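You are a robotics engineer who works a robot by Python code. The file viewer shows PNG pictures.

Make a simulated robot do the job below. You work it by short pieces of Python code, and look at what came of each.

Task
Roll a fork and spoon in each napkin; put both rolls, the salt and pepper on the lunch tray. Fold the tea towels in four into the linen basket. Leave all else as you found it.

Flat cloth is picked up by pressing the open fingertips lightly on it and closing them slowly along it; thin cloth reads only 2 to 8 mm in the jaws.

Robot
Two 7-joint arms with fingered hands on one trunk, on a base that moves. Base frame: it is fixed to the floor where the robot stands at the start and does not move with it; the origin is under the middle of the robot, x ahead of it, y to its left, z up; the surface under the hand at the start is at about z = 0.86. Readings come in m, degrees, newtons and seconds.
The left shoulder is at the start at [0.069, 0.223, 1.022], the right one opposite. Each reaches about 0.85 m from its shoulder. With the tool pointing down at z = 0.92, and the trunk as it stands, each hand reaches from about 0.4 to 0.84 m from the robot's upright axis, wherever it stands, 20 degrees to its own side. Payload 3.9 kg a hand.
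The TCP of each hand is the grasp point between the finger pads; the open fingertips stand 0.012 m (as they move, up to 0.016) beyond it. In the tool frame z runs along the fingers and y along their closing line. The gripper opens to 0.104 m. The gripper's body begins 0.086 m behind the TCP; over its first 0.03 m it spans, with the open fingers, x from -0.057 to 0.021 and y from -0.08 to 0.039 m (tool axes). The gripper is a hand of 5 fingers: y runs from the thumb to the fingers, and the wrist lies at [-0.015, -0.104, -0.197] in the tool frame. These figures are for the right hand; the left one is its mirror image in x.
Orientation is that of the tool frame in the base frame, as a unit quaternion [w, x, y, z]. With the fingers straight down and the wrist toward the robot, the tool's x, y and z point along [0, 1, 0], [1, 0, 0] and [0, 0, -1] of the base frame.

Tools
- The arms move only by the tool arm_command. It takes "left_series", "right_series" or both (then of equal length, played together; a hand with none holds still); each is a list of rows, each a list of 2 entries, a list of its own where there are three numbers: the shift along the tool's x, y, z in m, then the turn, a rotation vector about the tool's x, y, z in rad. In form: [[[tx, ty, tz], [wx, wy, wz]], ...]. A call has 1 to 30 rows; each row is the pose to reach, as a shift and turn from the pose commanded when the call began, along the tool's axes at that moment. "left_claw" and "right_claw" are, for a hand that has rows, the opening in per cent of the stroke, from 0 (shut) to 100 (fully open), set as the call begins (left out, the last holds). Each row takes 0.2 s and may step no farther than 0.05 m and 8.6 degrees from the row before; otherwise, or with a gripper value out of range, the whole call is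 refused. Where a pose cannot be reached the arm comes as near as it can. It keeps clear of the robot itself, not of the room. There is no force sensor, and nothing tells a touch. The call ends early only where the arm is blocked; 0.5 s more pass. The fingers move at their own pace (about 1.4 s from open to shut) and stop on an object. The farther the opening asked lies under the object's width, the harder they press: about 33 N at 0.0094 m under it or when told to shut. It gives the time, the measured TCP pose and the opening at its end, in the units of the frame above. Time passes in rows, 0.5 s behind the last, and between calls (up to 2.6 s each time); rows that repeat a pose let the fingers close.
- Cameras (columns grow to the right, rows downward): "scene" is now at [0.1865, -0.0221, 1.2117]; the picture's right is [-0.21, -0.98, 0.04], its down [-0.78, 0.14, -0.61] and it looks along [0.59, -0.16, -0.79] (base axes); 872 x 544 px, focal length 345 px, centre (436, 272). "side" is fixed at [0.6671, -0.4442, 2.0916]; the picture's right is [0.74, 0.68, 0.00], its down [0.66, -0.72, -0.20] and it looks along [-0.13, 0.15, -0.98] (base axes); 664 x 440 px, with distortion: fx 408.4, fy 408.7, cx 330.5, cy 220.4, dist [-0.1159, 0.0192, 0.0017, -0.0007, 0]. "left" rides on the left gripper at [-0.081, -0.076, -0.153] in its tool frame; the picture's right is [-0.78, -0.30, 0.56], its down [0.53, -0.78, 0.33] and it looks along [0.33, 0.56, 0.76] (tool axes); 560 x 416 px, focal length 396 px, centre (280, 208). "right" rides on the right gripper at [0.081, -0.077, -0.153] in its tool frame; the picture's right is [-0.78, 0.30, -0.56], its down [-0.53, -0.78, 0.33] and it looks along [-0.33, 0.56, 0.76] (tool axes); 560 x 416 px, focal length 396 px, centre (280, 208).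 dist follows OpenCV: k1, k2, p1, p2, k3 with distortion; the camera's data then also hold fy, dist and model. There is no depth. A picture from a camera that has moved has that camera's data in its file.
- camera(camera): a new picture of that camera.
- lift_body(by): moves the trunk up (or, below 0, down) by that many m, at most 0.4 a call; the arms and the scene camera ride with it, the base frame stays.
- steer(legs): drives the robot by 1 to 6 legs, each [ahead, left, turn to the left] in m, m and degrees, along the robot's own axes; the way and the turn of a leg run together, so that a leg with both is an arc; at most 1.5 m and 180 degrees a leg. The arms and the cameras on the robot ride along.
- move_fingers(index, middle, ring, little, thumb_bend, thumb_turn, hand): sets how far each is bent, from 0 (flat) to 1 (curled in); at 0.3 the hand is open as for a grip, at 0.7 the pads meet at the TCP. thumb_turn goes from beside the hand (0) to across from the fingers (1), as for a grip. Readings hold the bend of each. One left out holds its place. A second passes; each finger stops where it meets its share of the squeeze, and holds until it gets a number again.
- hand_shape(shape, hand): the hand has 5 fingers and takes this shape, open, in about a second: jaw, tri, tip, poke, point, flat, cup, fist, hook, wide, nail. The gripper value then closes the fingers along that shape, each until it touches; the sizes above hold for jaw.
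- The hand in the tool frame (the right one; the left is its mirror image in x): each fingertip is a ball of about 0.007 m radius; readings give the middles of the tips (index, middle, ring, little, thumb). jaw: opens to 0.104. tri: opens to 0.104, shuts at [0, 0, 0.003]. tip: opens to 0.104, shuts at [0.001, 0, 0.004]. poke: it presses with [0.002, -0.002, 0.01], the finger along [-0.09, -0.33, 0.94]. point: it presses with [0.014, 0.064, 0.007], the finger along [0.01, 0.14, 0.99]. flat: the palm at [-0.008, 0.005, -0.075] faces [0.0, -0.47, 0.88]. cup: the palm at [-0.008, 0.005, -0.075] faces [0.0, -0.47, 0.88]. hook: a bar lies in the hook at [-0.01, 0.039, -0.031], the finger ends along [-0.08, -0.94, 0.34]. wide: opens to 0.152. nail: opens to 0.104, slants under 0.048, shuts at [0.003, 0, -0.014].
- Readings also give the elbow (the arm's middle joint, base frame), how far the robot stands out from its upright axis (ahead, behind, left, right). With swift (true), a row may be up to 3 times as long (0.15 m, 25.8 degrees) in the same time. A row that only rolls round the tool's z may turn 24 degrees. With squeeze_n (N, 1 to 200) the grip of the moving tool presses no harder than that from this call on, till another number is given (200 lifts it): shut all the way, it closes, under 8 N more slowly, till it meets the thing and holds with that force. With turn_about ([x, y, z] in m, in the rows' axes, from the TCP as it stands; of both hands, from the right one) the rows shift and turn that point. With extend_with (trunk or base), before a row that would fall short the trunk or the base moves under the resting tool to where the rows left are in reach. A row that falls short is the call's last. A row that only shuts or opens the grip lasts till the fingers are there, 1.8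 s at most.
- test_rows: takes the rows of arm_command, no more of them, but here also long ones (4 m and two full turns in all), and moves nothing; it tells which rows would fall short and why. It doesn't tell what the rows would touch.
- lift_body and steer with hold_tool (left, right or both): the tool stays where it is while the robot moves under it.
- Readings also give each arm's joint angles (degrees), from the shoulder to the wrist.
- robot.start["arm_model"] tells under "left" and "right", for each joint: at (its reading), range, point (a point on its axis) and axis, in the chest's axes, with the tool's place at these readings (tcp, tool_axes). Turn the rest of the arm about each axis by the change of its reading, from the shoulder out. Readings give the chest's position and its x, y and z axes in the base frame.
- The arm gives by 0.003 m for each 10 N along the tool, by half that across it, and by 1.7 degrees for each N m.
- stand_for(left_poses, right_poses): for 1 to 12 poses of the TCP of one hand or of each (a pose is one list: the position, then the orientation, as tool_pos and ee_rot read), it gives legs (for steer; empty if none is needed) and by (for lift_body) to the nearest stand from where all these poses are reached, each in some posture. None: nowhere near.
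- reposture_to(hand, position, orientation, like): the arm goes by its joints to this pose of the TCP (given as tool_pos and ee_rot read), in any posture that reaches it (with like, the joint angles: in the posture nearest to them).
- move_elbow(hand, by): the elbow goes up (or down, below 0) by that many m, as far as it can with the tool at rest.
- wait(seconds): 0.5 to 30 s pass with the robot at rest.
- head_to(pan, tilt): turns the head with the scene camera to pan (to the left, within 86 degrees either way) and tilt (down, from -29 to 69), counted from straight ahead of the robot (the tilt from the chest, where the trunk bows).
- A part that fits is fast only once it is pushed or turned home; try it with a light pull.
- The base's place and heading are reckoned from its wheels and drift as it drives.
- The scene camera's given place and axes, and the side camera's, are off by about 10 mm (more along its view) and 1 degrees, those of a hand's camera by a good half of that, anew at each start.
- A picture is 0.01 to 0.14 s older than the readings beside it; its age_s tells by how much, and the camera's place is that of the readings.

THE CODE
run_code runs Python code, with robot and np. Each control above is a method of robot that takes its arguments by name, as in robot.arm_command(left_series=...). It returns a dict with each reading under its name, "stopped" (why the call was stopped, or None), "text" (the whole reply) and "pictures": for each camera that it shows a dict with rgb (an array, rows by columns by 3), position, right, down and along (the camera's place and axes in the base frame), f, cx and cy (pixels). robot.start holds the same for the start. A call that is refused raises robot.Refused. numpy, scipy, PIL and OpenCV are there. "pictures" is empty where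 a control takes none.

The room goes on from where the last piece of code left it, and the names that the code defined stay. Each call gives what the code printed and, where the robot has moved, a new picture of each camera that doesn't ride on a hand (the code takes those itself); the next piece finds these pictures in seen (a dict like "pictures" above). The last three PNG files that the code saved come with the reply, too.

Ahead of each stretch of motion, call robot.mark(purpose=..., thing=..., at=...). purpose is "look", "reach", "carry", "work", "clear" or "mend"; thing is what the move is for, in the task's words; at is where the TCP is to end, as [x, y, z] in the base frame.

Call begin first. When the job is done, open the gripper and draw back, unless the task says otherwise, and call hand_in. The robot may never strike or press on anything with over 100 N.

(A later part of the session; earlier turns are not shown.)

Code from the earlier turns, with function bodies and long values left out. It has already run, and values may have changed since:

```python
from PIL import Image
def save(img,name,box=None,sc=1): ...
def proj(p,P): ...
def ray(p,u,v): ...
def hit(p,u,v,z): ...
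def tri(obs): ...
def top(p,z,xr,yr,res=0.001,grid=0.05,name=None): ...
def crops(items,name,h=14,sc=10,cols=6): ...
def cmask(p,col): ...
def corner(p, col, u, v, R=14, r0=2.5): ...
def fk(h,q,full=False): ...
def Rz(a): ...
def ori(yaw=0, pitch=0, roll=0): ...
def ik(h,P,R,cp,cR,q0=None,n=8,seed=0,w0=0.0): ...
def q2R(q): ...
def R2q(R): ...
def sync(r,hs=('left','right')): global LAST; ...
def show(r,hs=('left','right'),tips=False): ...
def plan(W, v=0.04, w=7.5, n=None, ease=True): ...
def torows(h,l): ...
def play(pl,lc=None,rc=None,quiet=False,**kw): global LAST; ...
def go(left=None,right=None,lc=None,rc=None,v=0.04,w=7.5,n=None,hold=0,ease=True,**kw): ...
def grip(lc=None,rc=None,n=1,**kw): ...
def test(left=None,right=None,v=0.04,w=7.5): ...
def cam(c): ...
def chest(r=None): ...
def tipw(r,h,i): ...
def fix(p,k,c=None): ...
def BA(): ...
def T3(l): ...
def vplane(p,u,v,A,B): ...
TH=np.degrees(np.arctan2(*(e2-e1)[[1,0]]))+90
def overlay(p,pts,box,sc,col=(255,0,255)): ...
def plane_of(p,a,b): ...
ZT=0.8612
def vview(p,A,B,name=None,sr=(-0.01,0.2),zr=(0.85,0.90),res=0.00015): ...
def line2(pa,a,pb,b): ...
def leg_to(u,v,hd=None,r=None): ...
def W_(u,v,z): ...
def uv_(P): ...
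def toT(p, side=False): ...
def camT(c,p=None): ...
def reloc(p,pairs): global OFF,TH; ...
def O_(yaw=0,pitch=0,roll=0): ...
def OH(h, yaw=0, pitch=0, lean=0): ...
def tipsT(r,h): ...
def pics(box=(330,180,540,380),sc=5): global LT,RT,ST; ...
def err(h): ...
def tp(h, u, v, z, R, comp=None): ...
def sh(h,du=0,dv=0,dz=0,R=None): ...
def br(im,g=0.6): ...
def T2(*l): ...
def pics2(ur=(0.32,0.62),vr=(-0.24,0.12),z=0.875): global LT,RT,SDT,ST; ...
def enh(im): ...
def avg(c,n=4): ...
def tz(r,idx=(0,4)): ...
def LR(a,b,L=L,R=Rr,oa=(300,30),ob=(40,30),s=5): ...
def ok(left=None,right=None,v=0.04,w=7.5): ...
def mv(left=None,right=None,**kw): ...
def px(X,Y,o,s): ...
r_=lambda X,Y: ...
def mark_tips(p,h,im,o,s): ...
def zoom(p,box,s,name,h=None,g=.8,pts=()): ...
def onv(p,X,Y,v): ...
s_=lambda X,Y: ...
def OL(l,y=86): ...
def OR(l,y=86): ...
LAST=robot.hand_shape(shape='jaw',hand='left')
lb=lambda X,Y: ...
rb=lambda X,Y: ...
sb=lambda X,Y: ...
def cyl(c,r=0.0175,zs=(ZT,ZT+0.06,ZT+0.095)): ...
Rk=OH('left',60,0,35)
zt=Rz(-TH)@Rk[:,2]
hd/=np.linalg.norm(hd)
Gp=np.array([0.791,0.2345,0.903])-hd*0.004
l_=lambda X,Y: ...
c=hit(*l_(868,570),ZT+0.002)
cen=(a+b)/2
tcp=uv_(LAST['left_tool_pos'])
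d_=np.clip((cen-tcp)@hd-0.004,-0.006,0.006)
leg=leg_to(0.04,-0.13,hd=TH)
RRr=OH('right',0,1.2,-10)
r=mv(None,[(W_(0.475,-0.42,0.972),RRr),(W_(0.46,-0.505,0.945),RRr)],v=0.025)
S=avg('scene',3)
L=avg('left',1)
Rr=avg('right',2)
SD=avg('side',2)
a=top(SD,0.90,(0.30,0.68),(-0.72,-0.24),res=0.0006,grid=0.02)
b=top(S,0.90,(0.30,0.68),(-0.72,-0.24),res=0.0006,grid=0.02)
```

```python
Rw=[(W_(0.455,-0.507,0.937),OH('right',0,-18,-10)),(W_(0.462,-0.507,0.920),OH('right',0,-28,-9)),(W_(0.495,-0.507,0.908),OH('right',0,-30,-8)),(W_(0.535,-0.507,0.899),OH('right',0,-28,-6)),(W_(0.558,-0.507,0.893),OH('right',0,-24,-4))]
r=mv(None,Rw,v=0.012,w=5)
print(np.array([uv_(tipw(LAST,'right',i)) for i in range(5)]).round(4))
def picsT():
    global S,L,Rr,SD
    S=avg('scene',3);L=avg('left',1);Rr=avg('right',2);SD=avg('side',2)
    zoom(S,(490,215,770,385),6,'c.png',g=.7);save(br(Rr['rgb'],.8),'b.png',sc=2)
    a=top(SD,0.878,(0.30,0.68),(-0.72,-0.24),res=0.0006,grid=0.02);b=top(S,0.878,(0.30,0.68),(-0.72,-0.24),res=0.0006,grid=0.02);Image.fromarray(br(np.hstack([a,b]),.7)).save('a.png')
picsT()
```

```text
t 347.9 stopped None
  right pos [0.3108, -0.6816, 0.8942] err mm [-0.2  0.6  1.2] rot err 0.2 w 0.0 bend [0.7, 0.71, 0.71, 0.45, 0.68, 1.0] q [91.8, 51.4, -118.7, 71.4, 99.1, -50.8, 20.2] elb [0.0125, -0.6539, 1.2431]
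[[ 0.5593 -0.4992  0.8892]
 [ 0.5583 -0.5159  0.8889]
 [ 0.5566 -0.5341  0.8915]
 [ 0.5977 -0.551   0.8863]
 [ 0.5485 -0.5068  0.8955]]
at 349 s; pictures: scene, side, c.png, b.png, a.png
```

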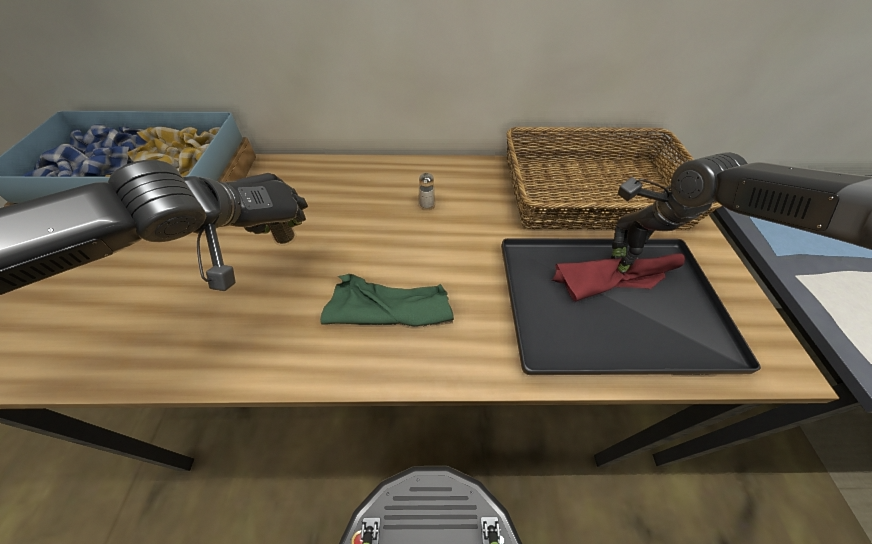

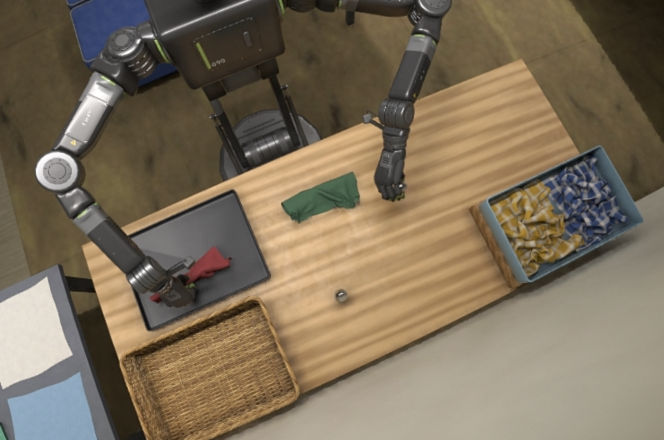

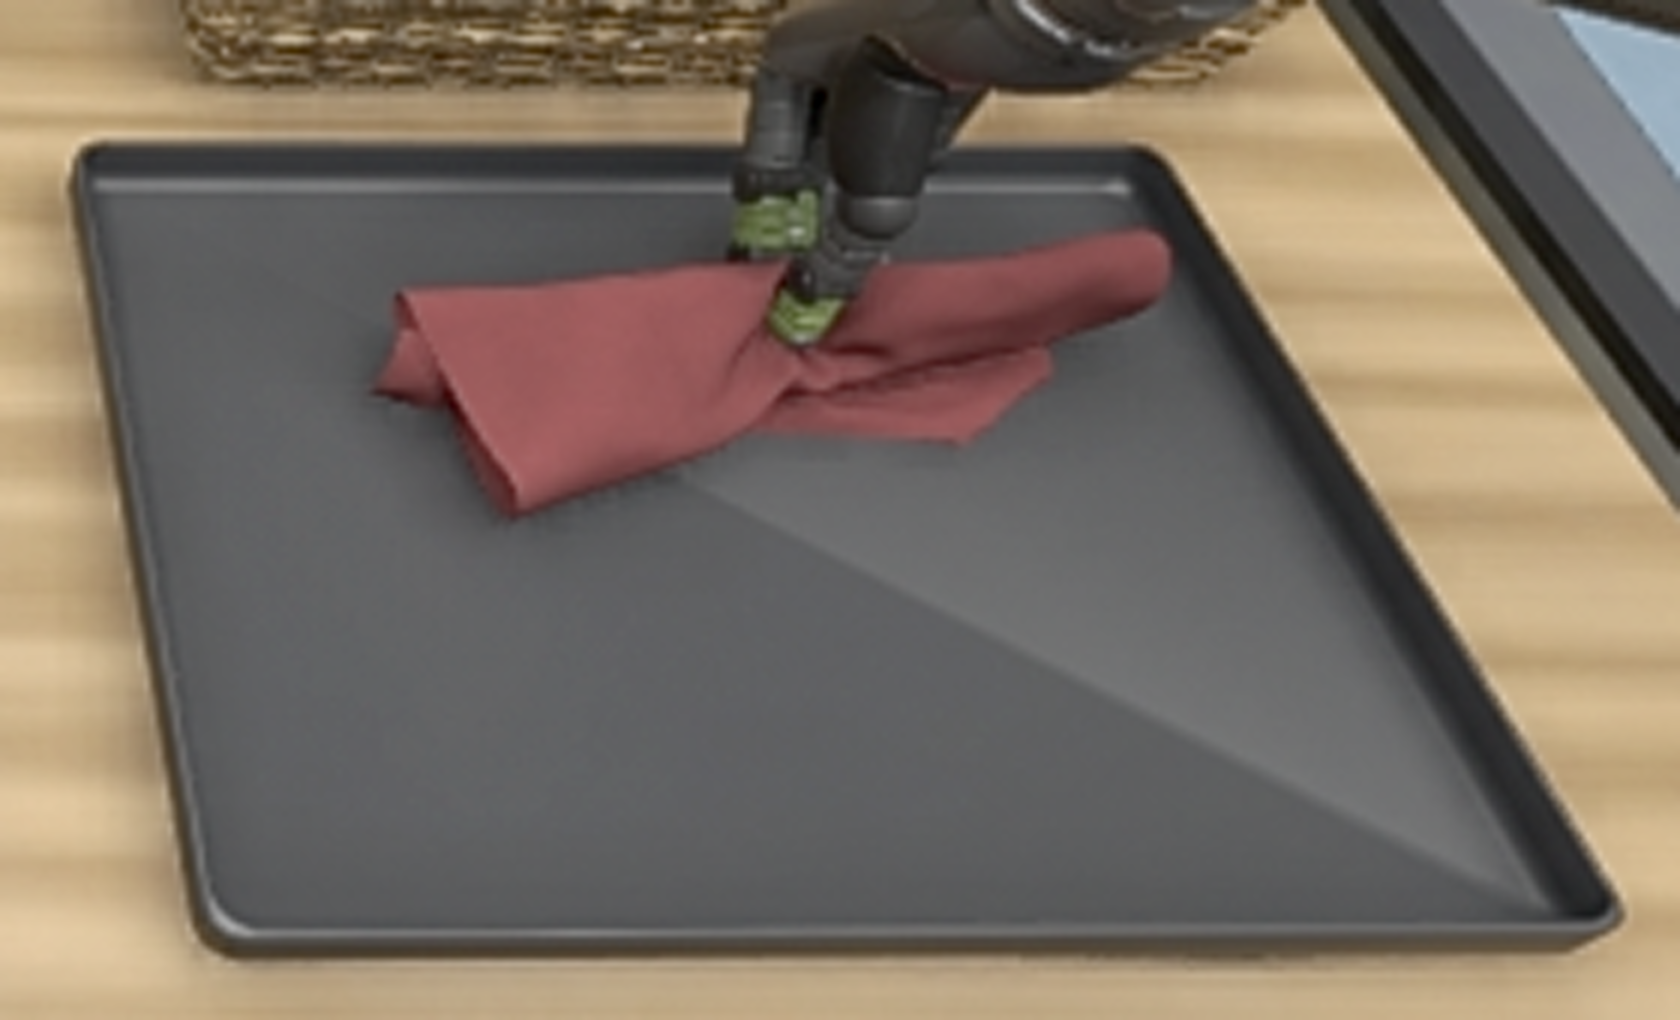

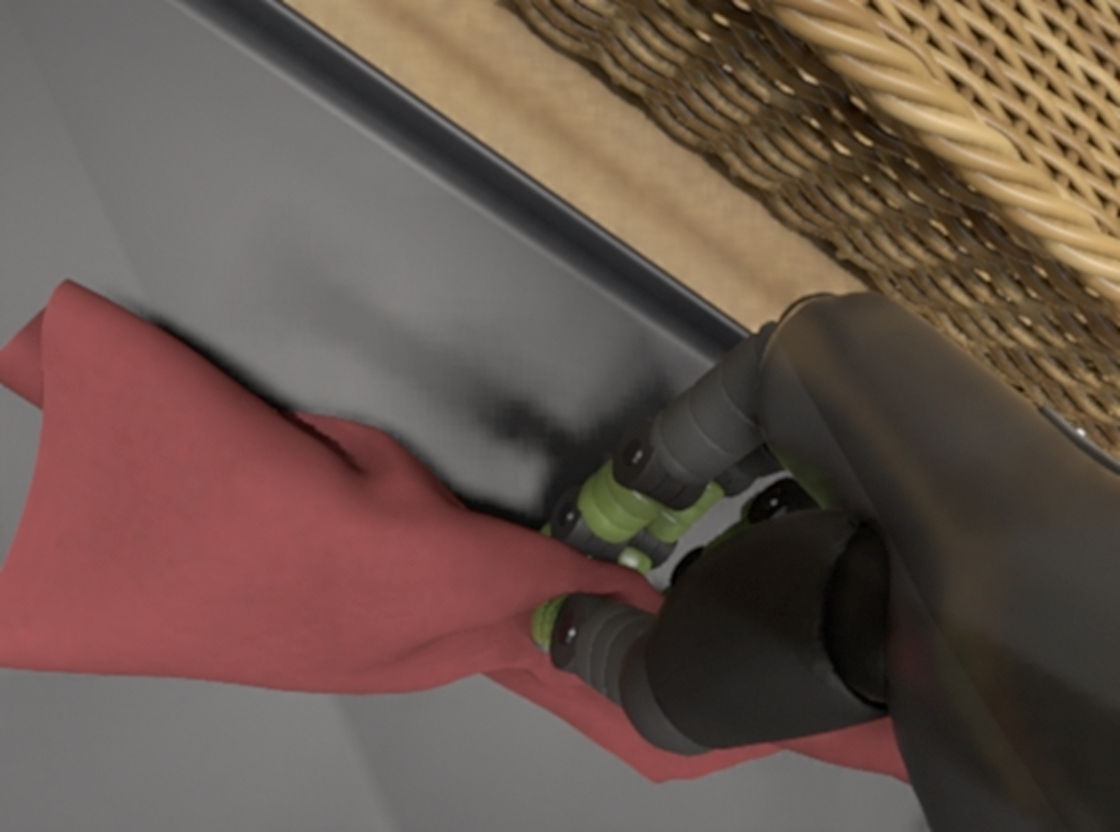

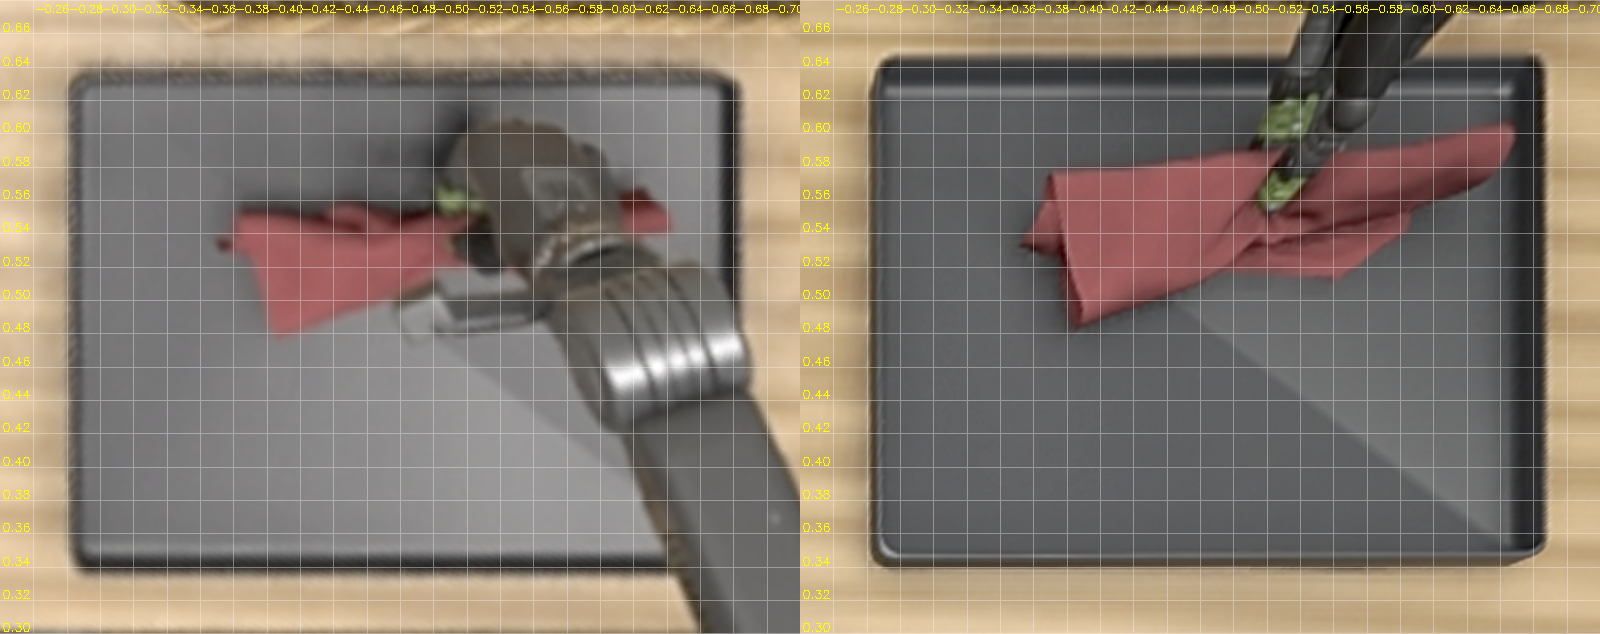

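```python
r=mv(None,[(W_(0.545,-0.507,0.885),OH('right',3,-14,-3))],v=0.007,w=4,quiet=True)
robot.mark(purpose='clear',thing='red napkin roll',at=W_(0.52,-0.48,0.96).tolist())
r=grip(None,45,n=1,quiet=True)
r=mv(None,[sh('right',0,0,0.03),(W_(0.50,-0.40,0.97),OH('right',3,0,0)),(W_(0.47,-0.25,0.975),OH('right',2,1.2,0))],rc=62,v=[0.015,0.035,0.04])
picsT()
```

```text
t 354.8 stopped None
  right pos [0.3334, -0.4098, 0.9749] err mm [ 1.7  1.5 -0.1] rot err 0.3 w 0.0647 bend [0.45, 0.45, 0.45, 0.45, 0.46, 0.99] q [96.8, 40.0, -112.8, 124.4, 43.3, -71.2, 95.5] elb [0.0716, -0.6283, 1.2658]
at 355 s; pictures: scene, side, c.png, b.png, a.png
```

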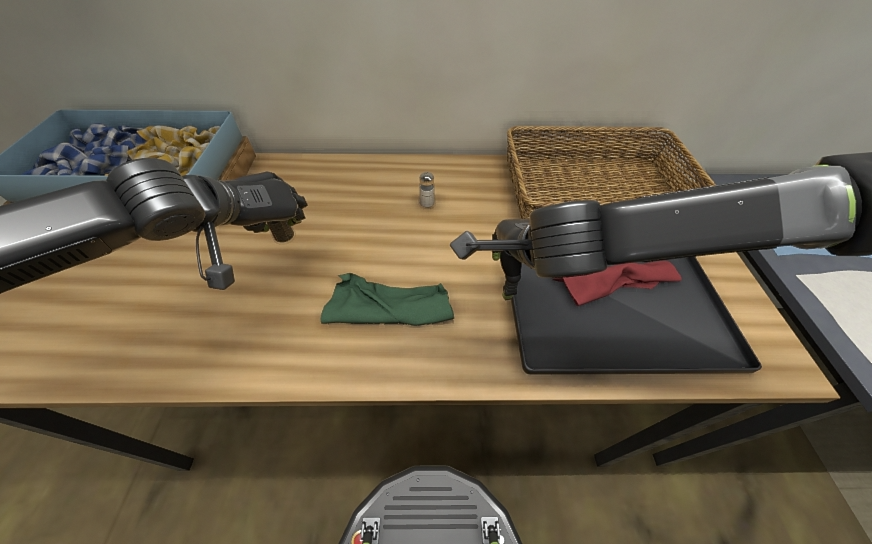

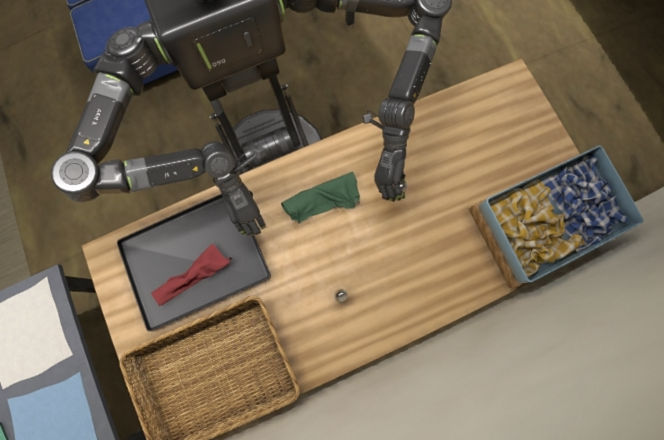

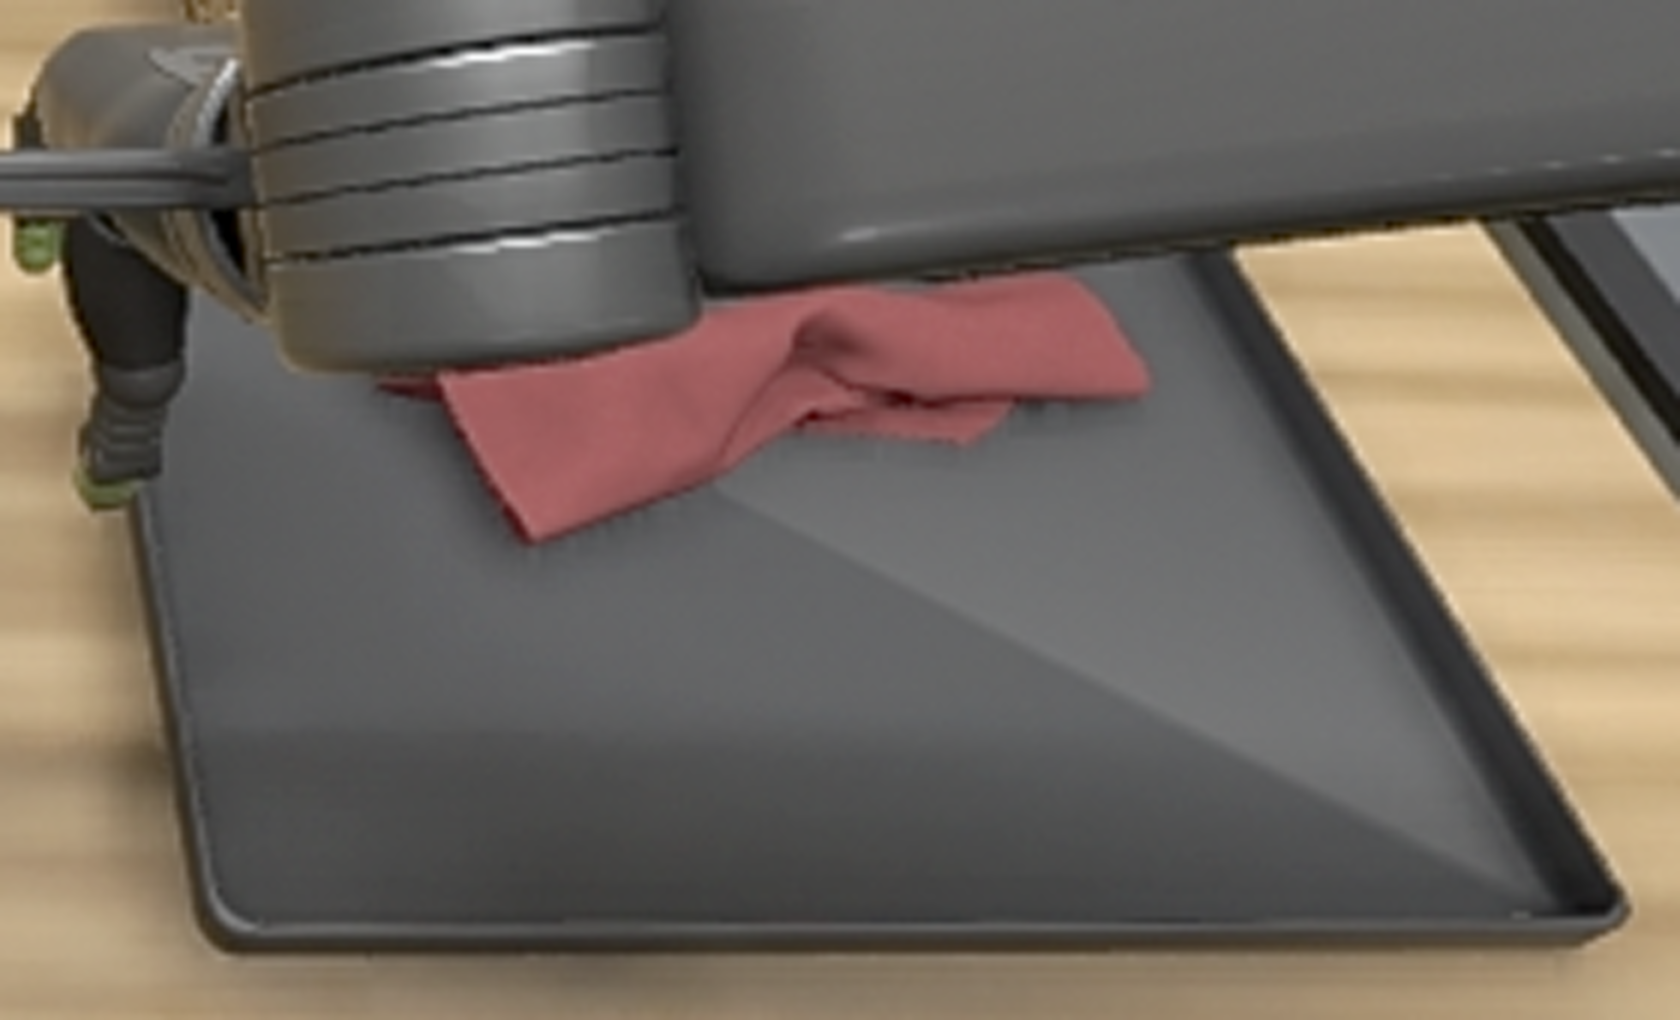

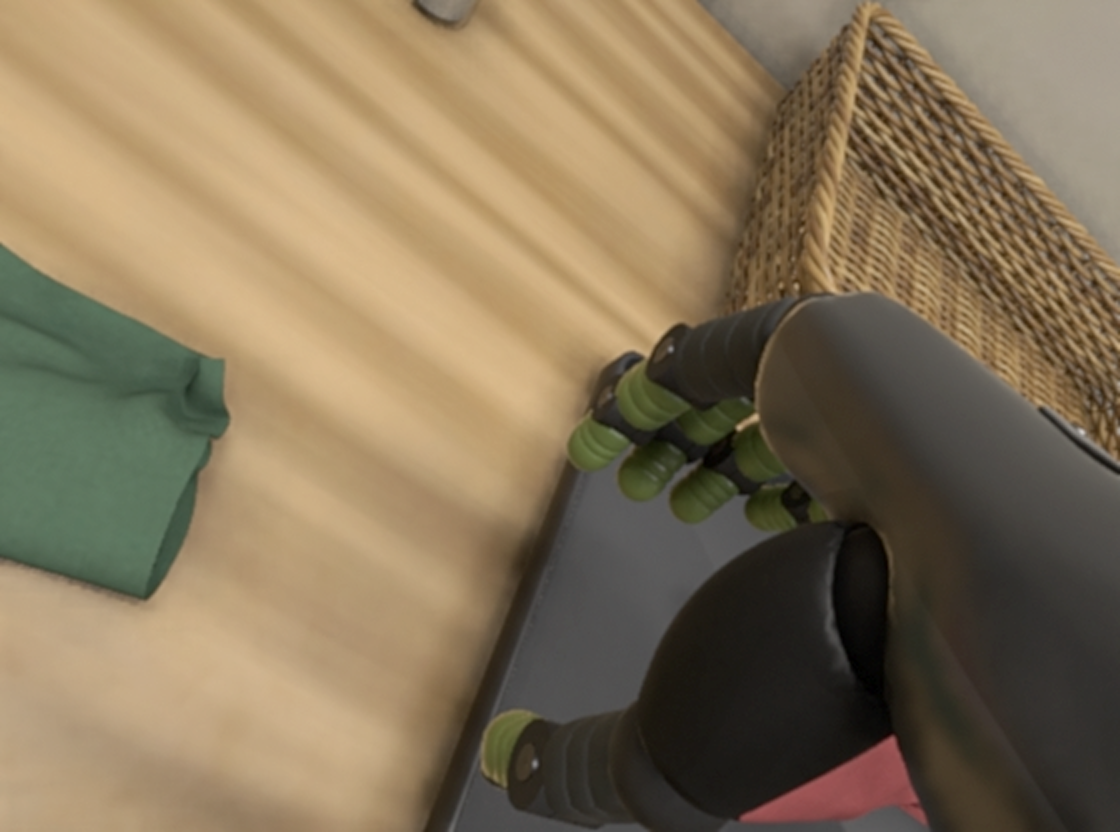

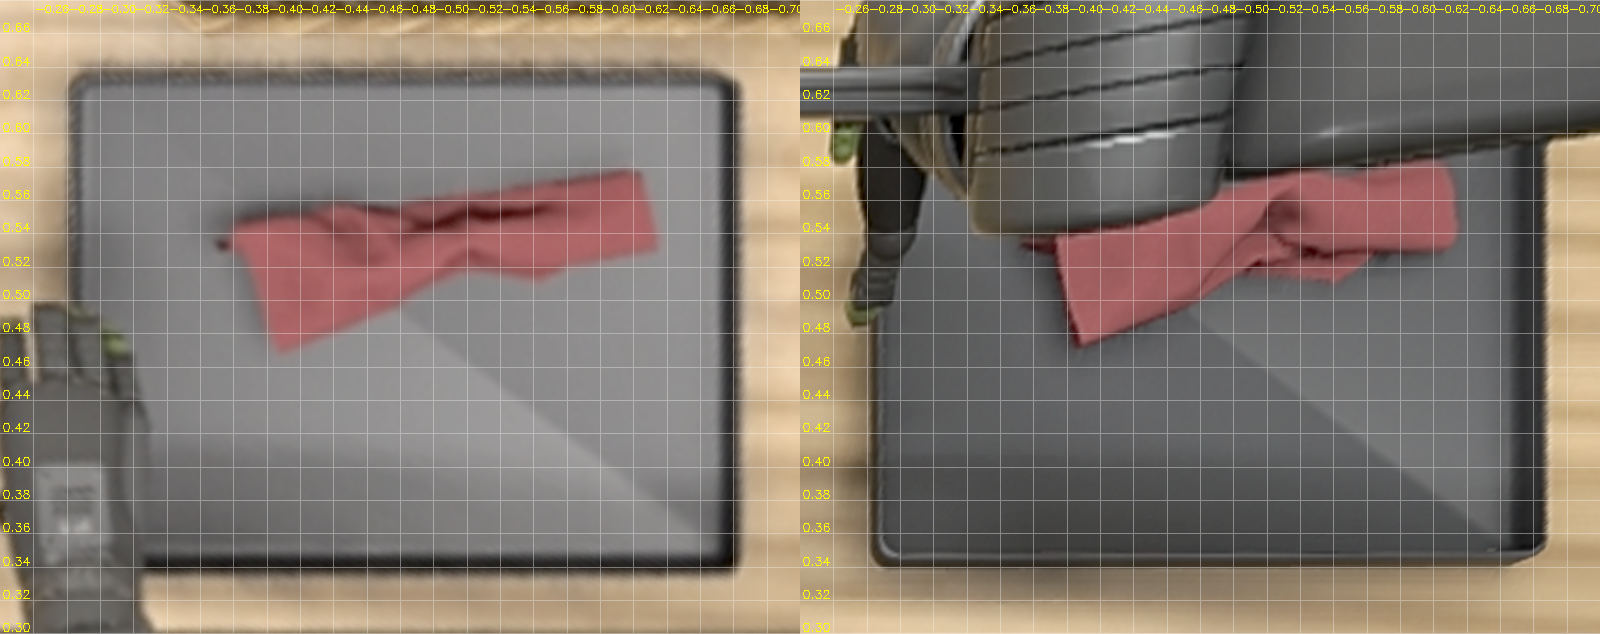

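```python
import inspect, time
S=avg('scene',3);SD=avg('side',2);Rr=avg('right',2);L=avg('left',1)
save(br(S['rgb'],.8),'c.png',sc=1.8)
a=top(SD,0.875,(0.28,0.85),(-0.75,0.2),res=0.001,grid=0.05);b=top(S,0.875,(0.28,0.85),(-0.75,0.2),res=0.001,grid=0.05)
Image.fromarray(br(np.vstack([a,b]),.7)).save('a.png')
save(br(np.hstack([L['rgb'],Rr['rgb']]),.7),'b.png',sc=1.6)
print(LAST['text'])
```

```text
time: 354.8
left_tool_pos: [0.5777, -0.0894, 0.9918]
left_ee_rot: [-0.018, 0.952, 0.059, 0.3]
left_width: 0.0281
left_shape: jaw
left_bend: [0.61, 0.59, 0.65, 0.64, 0.57, 1.0]
left_fingertips: [[-0.0058, 0.0193, 0.0038], [0.0118, 0.0208, 0.0036], [0.0272, 0.0143, -0.0006], [0.0422, 0.0166, -0.0121], [0.0004, -0.0266, 0.0028]]
left_joint angles: [74.6, 64.9, -86.1, 110.1, 52.3, -39.3, -11.5]
left_elbow: [0.3335, 0.2732, 1.2022]
right_tool_pos: [0.3334, -0.4098, 0.9749]
right_ee_rot: [0.009, 0.824, 0.566, 0.004]
right_width: 0.0647
right_shape: jaw
right_bend: [0.45, 0.45, 0.45, 0.45, 0.46, 0.99]
right_fingertips: [[0.0059, 0.0394, 0.0034], [-0.0106, 0.0391, 0.004], [-0.027, 0.0399, -0.0007], [-0.0426, 0.0423, -0.0132], [0.0001, -0.0405, 0.0031]]
right_joint angles: [96.8, 40.0, -112.8, 124.4, 43.3, -71.2, 95.5]
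right_elbow: [0.0716, -0.6283, 1.2658]
right joints allow a turn about the tool's z of: [90.0, -50.0]
trunk travel left (down, up): [-0.362, 0.029]
robot x, y, heading: [-0.0143, -0.132, -23.1]
stands out: [0.571, 0.327, 0.58, 0.492]
chest position: [-0.0393, -0.1224, 1.2452]
chest axes: [[0.9198, -0.3923, -0.0059], [0.3923, 0.9198, -0.0004], [0.0056, -0.0019, 1.0]]
head pan, tilt: [0.0, 52.0]
at 355 s; pictures: c.png, a.png, b.png
```

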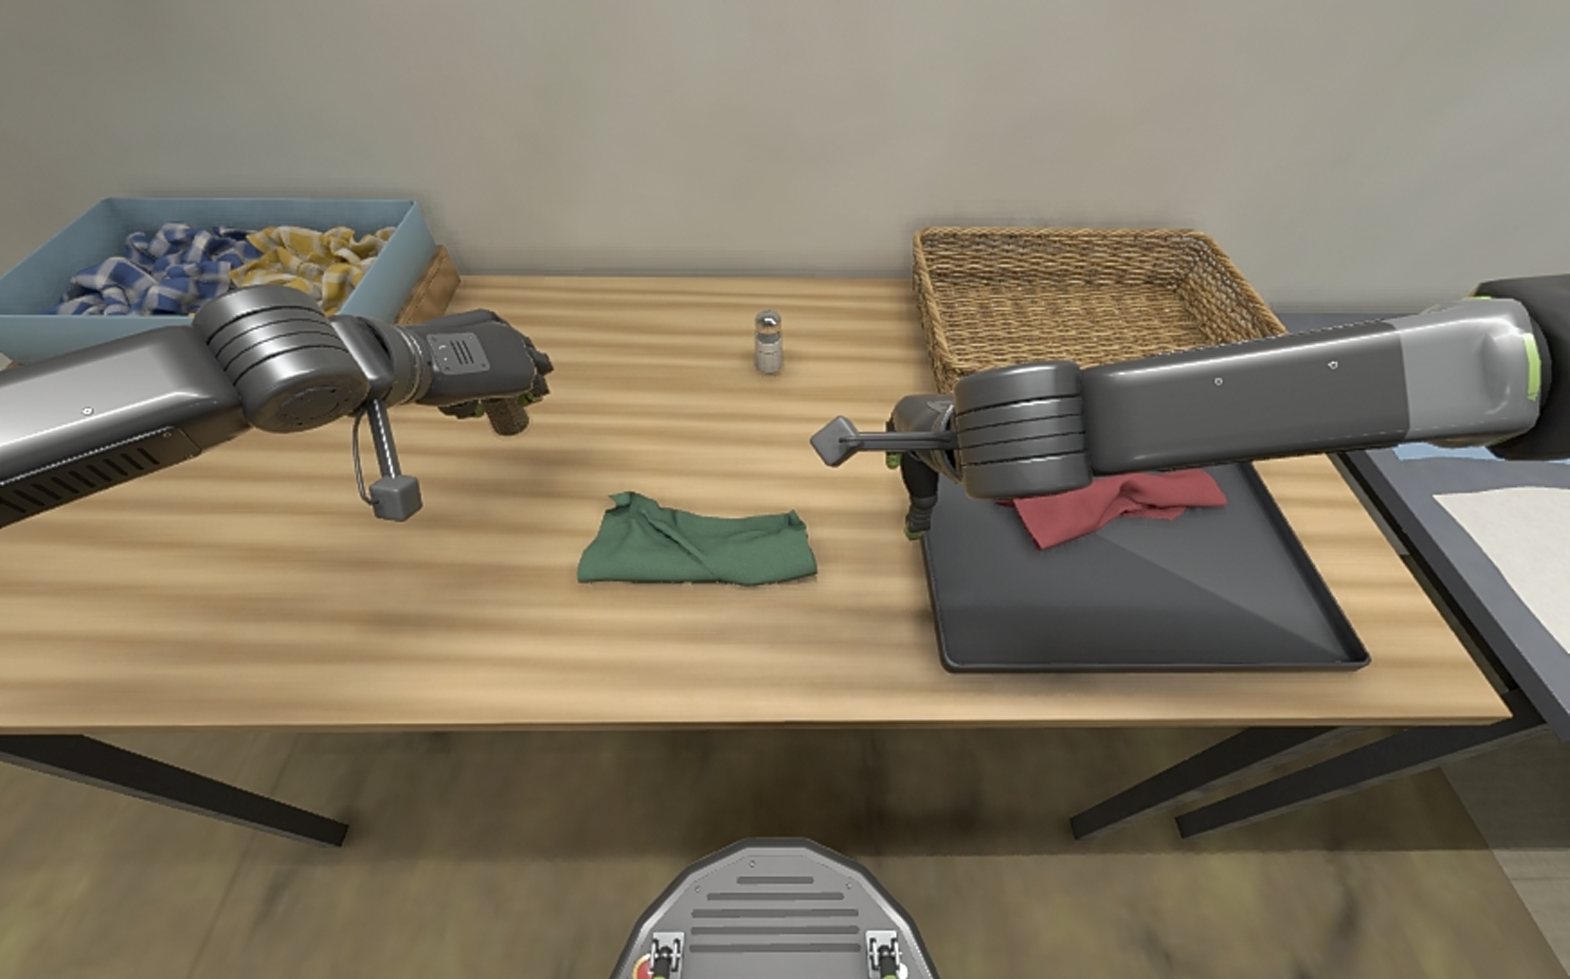

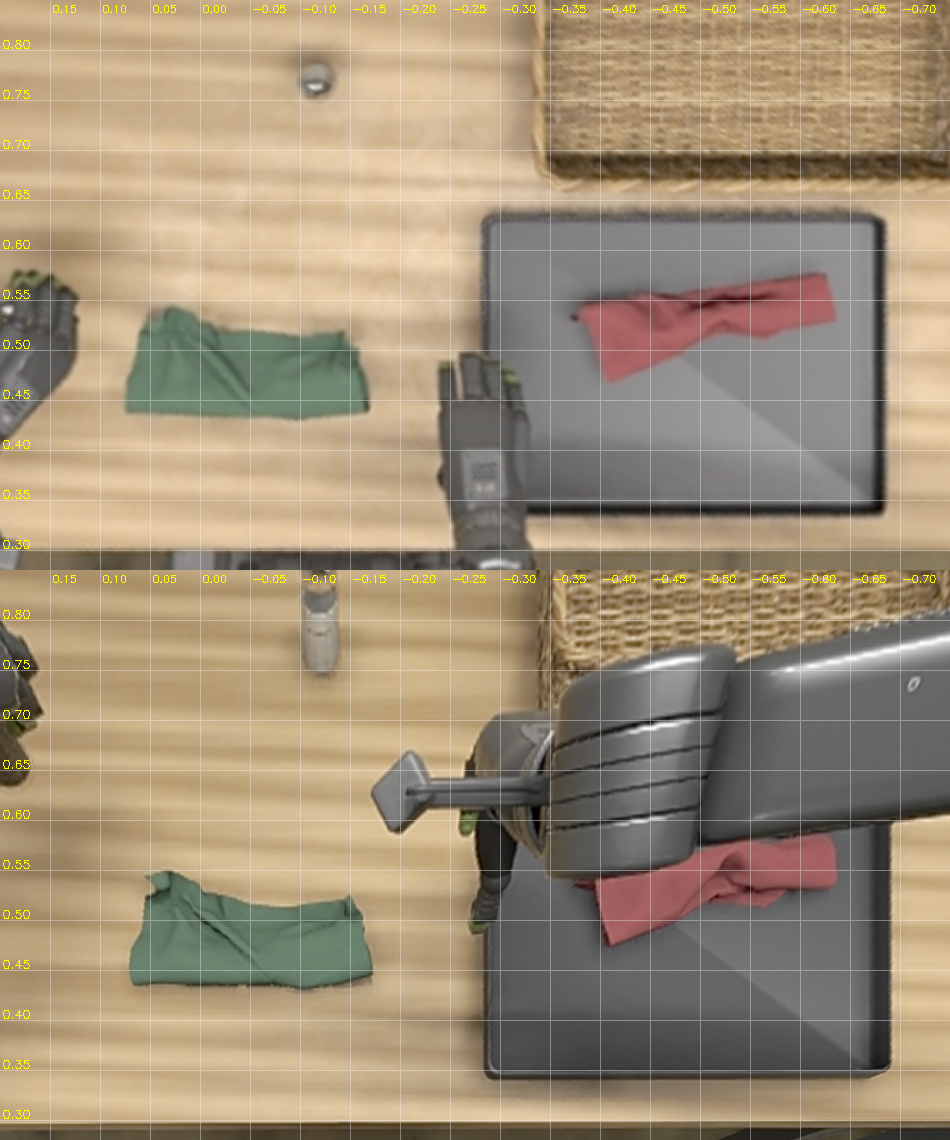

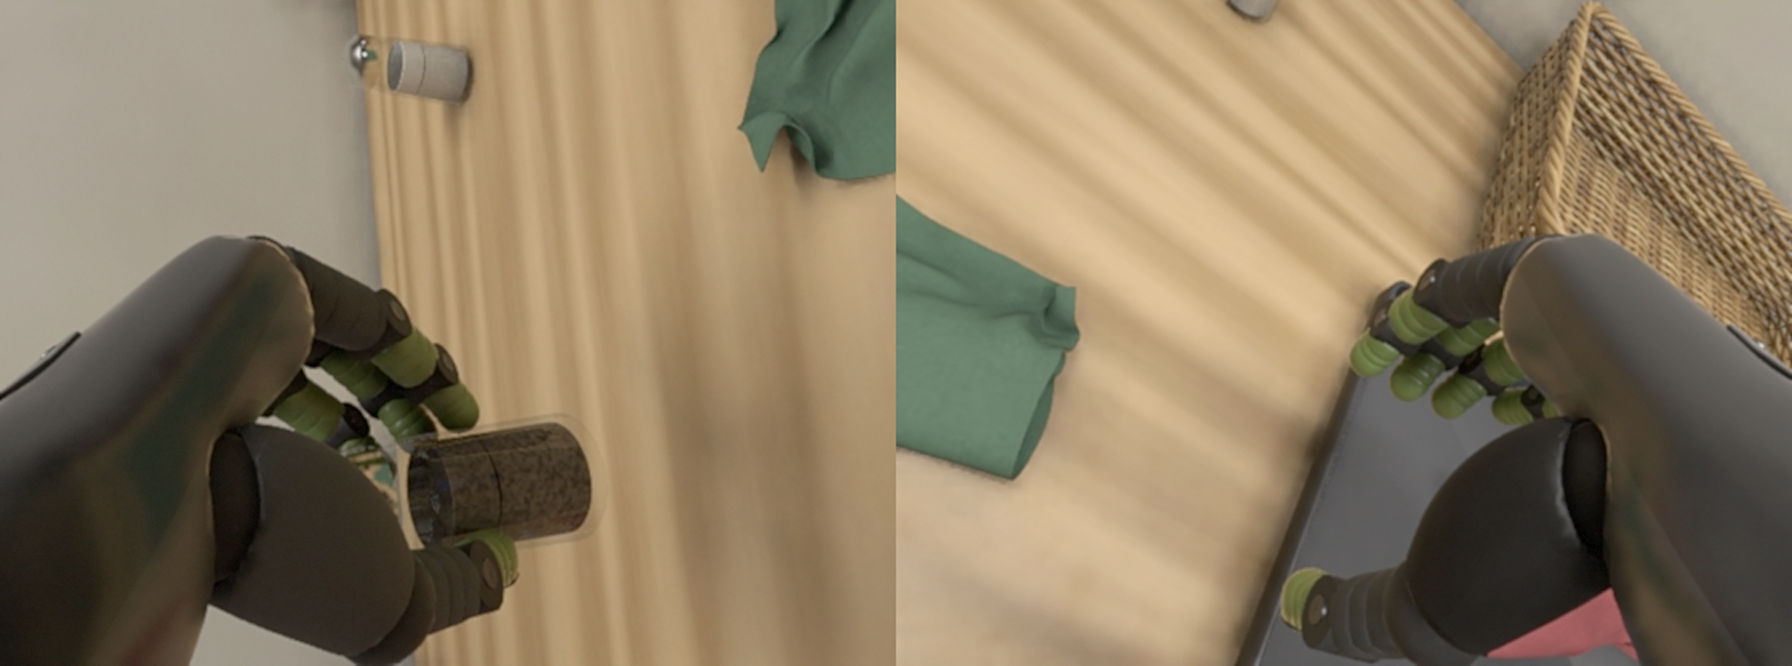

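```python
import linecache
ks=[k for k in linecache.cache.keys() if k.startswith('<')]
print(ks[-30:])
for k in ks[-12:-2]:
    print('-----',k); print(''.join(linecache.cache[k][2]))
zoom(S,(300,255,480,345),8,'c.png',g=.7)
a=top(SD,0.875,(0.40,0.58),(-0.2,0.11),res=0.0003,grid=0.02);b=top(S,0.875,(0.40,0.58),(-0.2,0.11),res=0.0003,grid=0.02)
Image.fromarray(br(np.vstack([a,b]),.7)).save('a.png')
```

```text
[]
at 355 s; pictures: c.png, a.png
```

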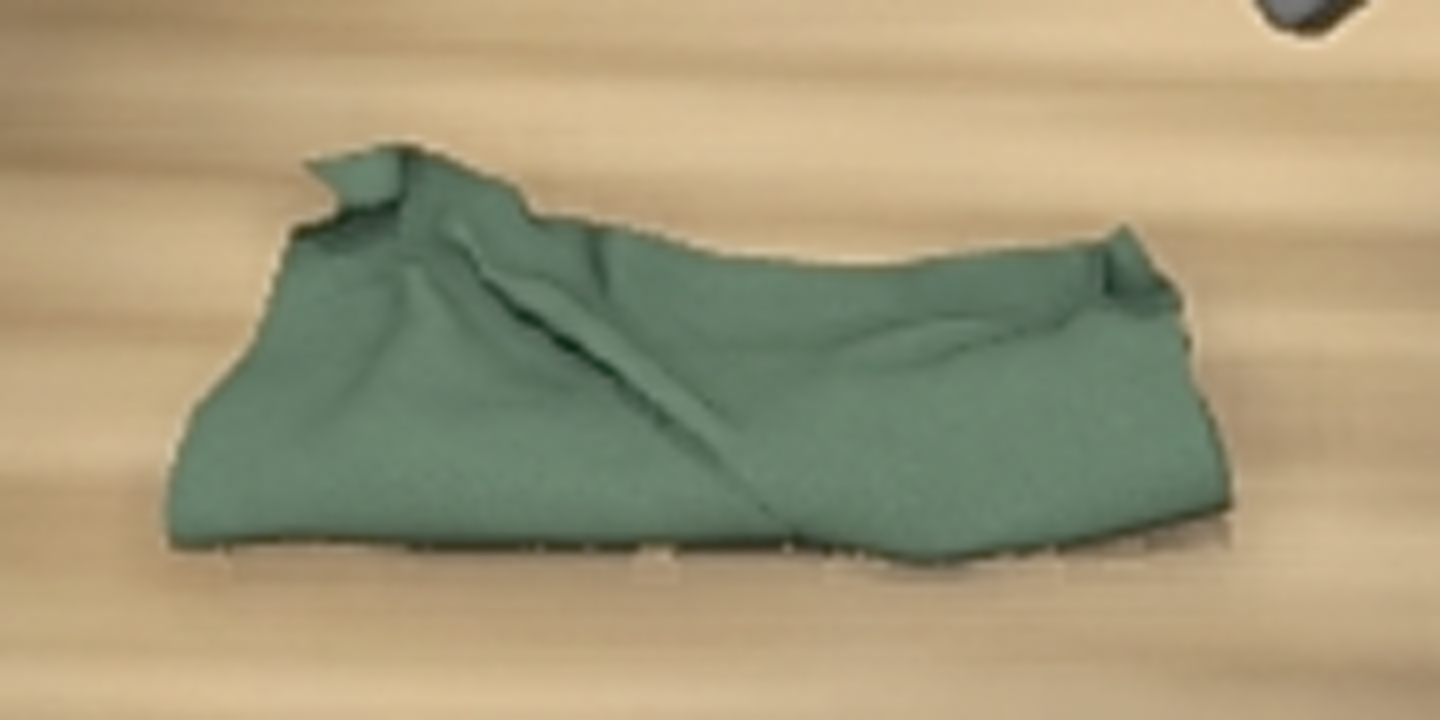

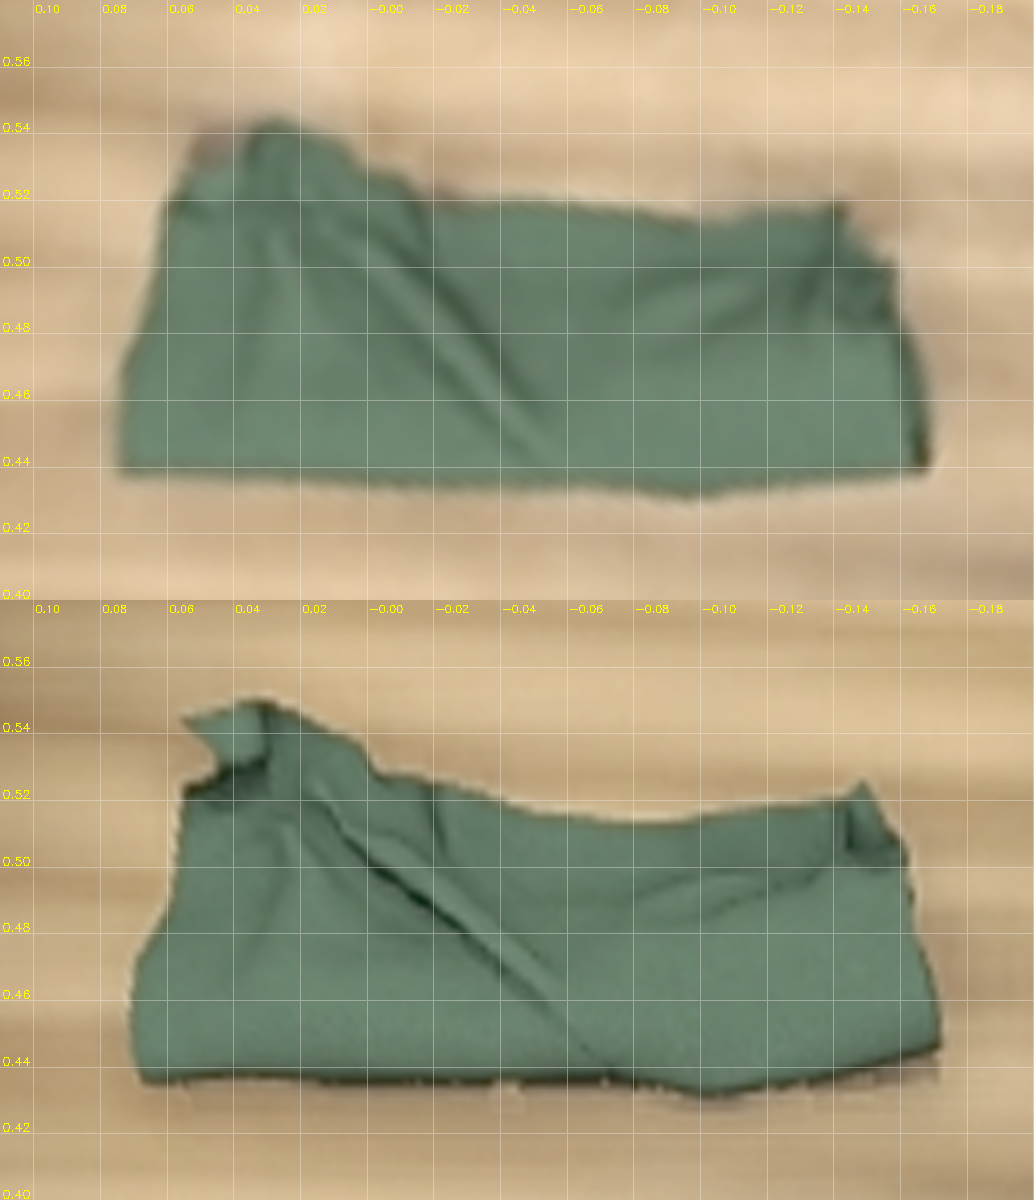

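```python
RR=OH('right',0,1.2,0)
robot.mark(purpose='reach',thing='green napkin roll',at=W_(0.457,-0.047,0.8735).tolist())
r=mv(None,[(W_(0.461,-0.12,0.955),RR),(W_(0.457,-0.047,0.900),RR)],rc=65,v=[0.035,0.025])
print(np.array([uv_(tipw(LAST,'right',i)) for i in range(5)]).round(4),LAST['right_width'])
RT=avg('right',2);ST=avg('scene',2)
tips=[uv_(tipw(LAST,'right',i)) for i in range(5)]
zoom(RT,(100,120,460,416),3.5,'b.png',pts=[(t[0],t[1],0.863) for t in tips])
top(RT,0.866,(0.39,0.56),(-0.2,0.10),res=0.0003,grid=0.02,name='a.png')
```

```text
t 357.5 stopped None
  right pos [0.4012, -0.2174, 0.8987] err mm [ 1.3  2.3 -1.3] rot err 0.4 w 0.0683 bend [0.44, 0.44, 0.44, 0.44, 0.44, 0.99] q [83.1, 1.4, -111.1, 98.2, 41.4, -80.7, 109.8] elb [0.211, -0.4602, 1.2033]
[[ 0.4982 -0.0385  0.8955]
 [ 0.498  -0.0557  0.8952]
 [ 0.4983 -0.0715  0.8996]
 [ 0.5003 -0.0868  0.9128]
 [ 0.4151 -0.0439  0.8949]] 0.0683
at 358 s; pictures: scene, side, b.png, a.png
```

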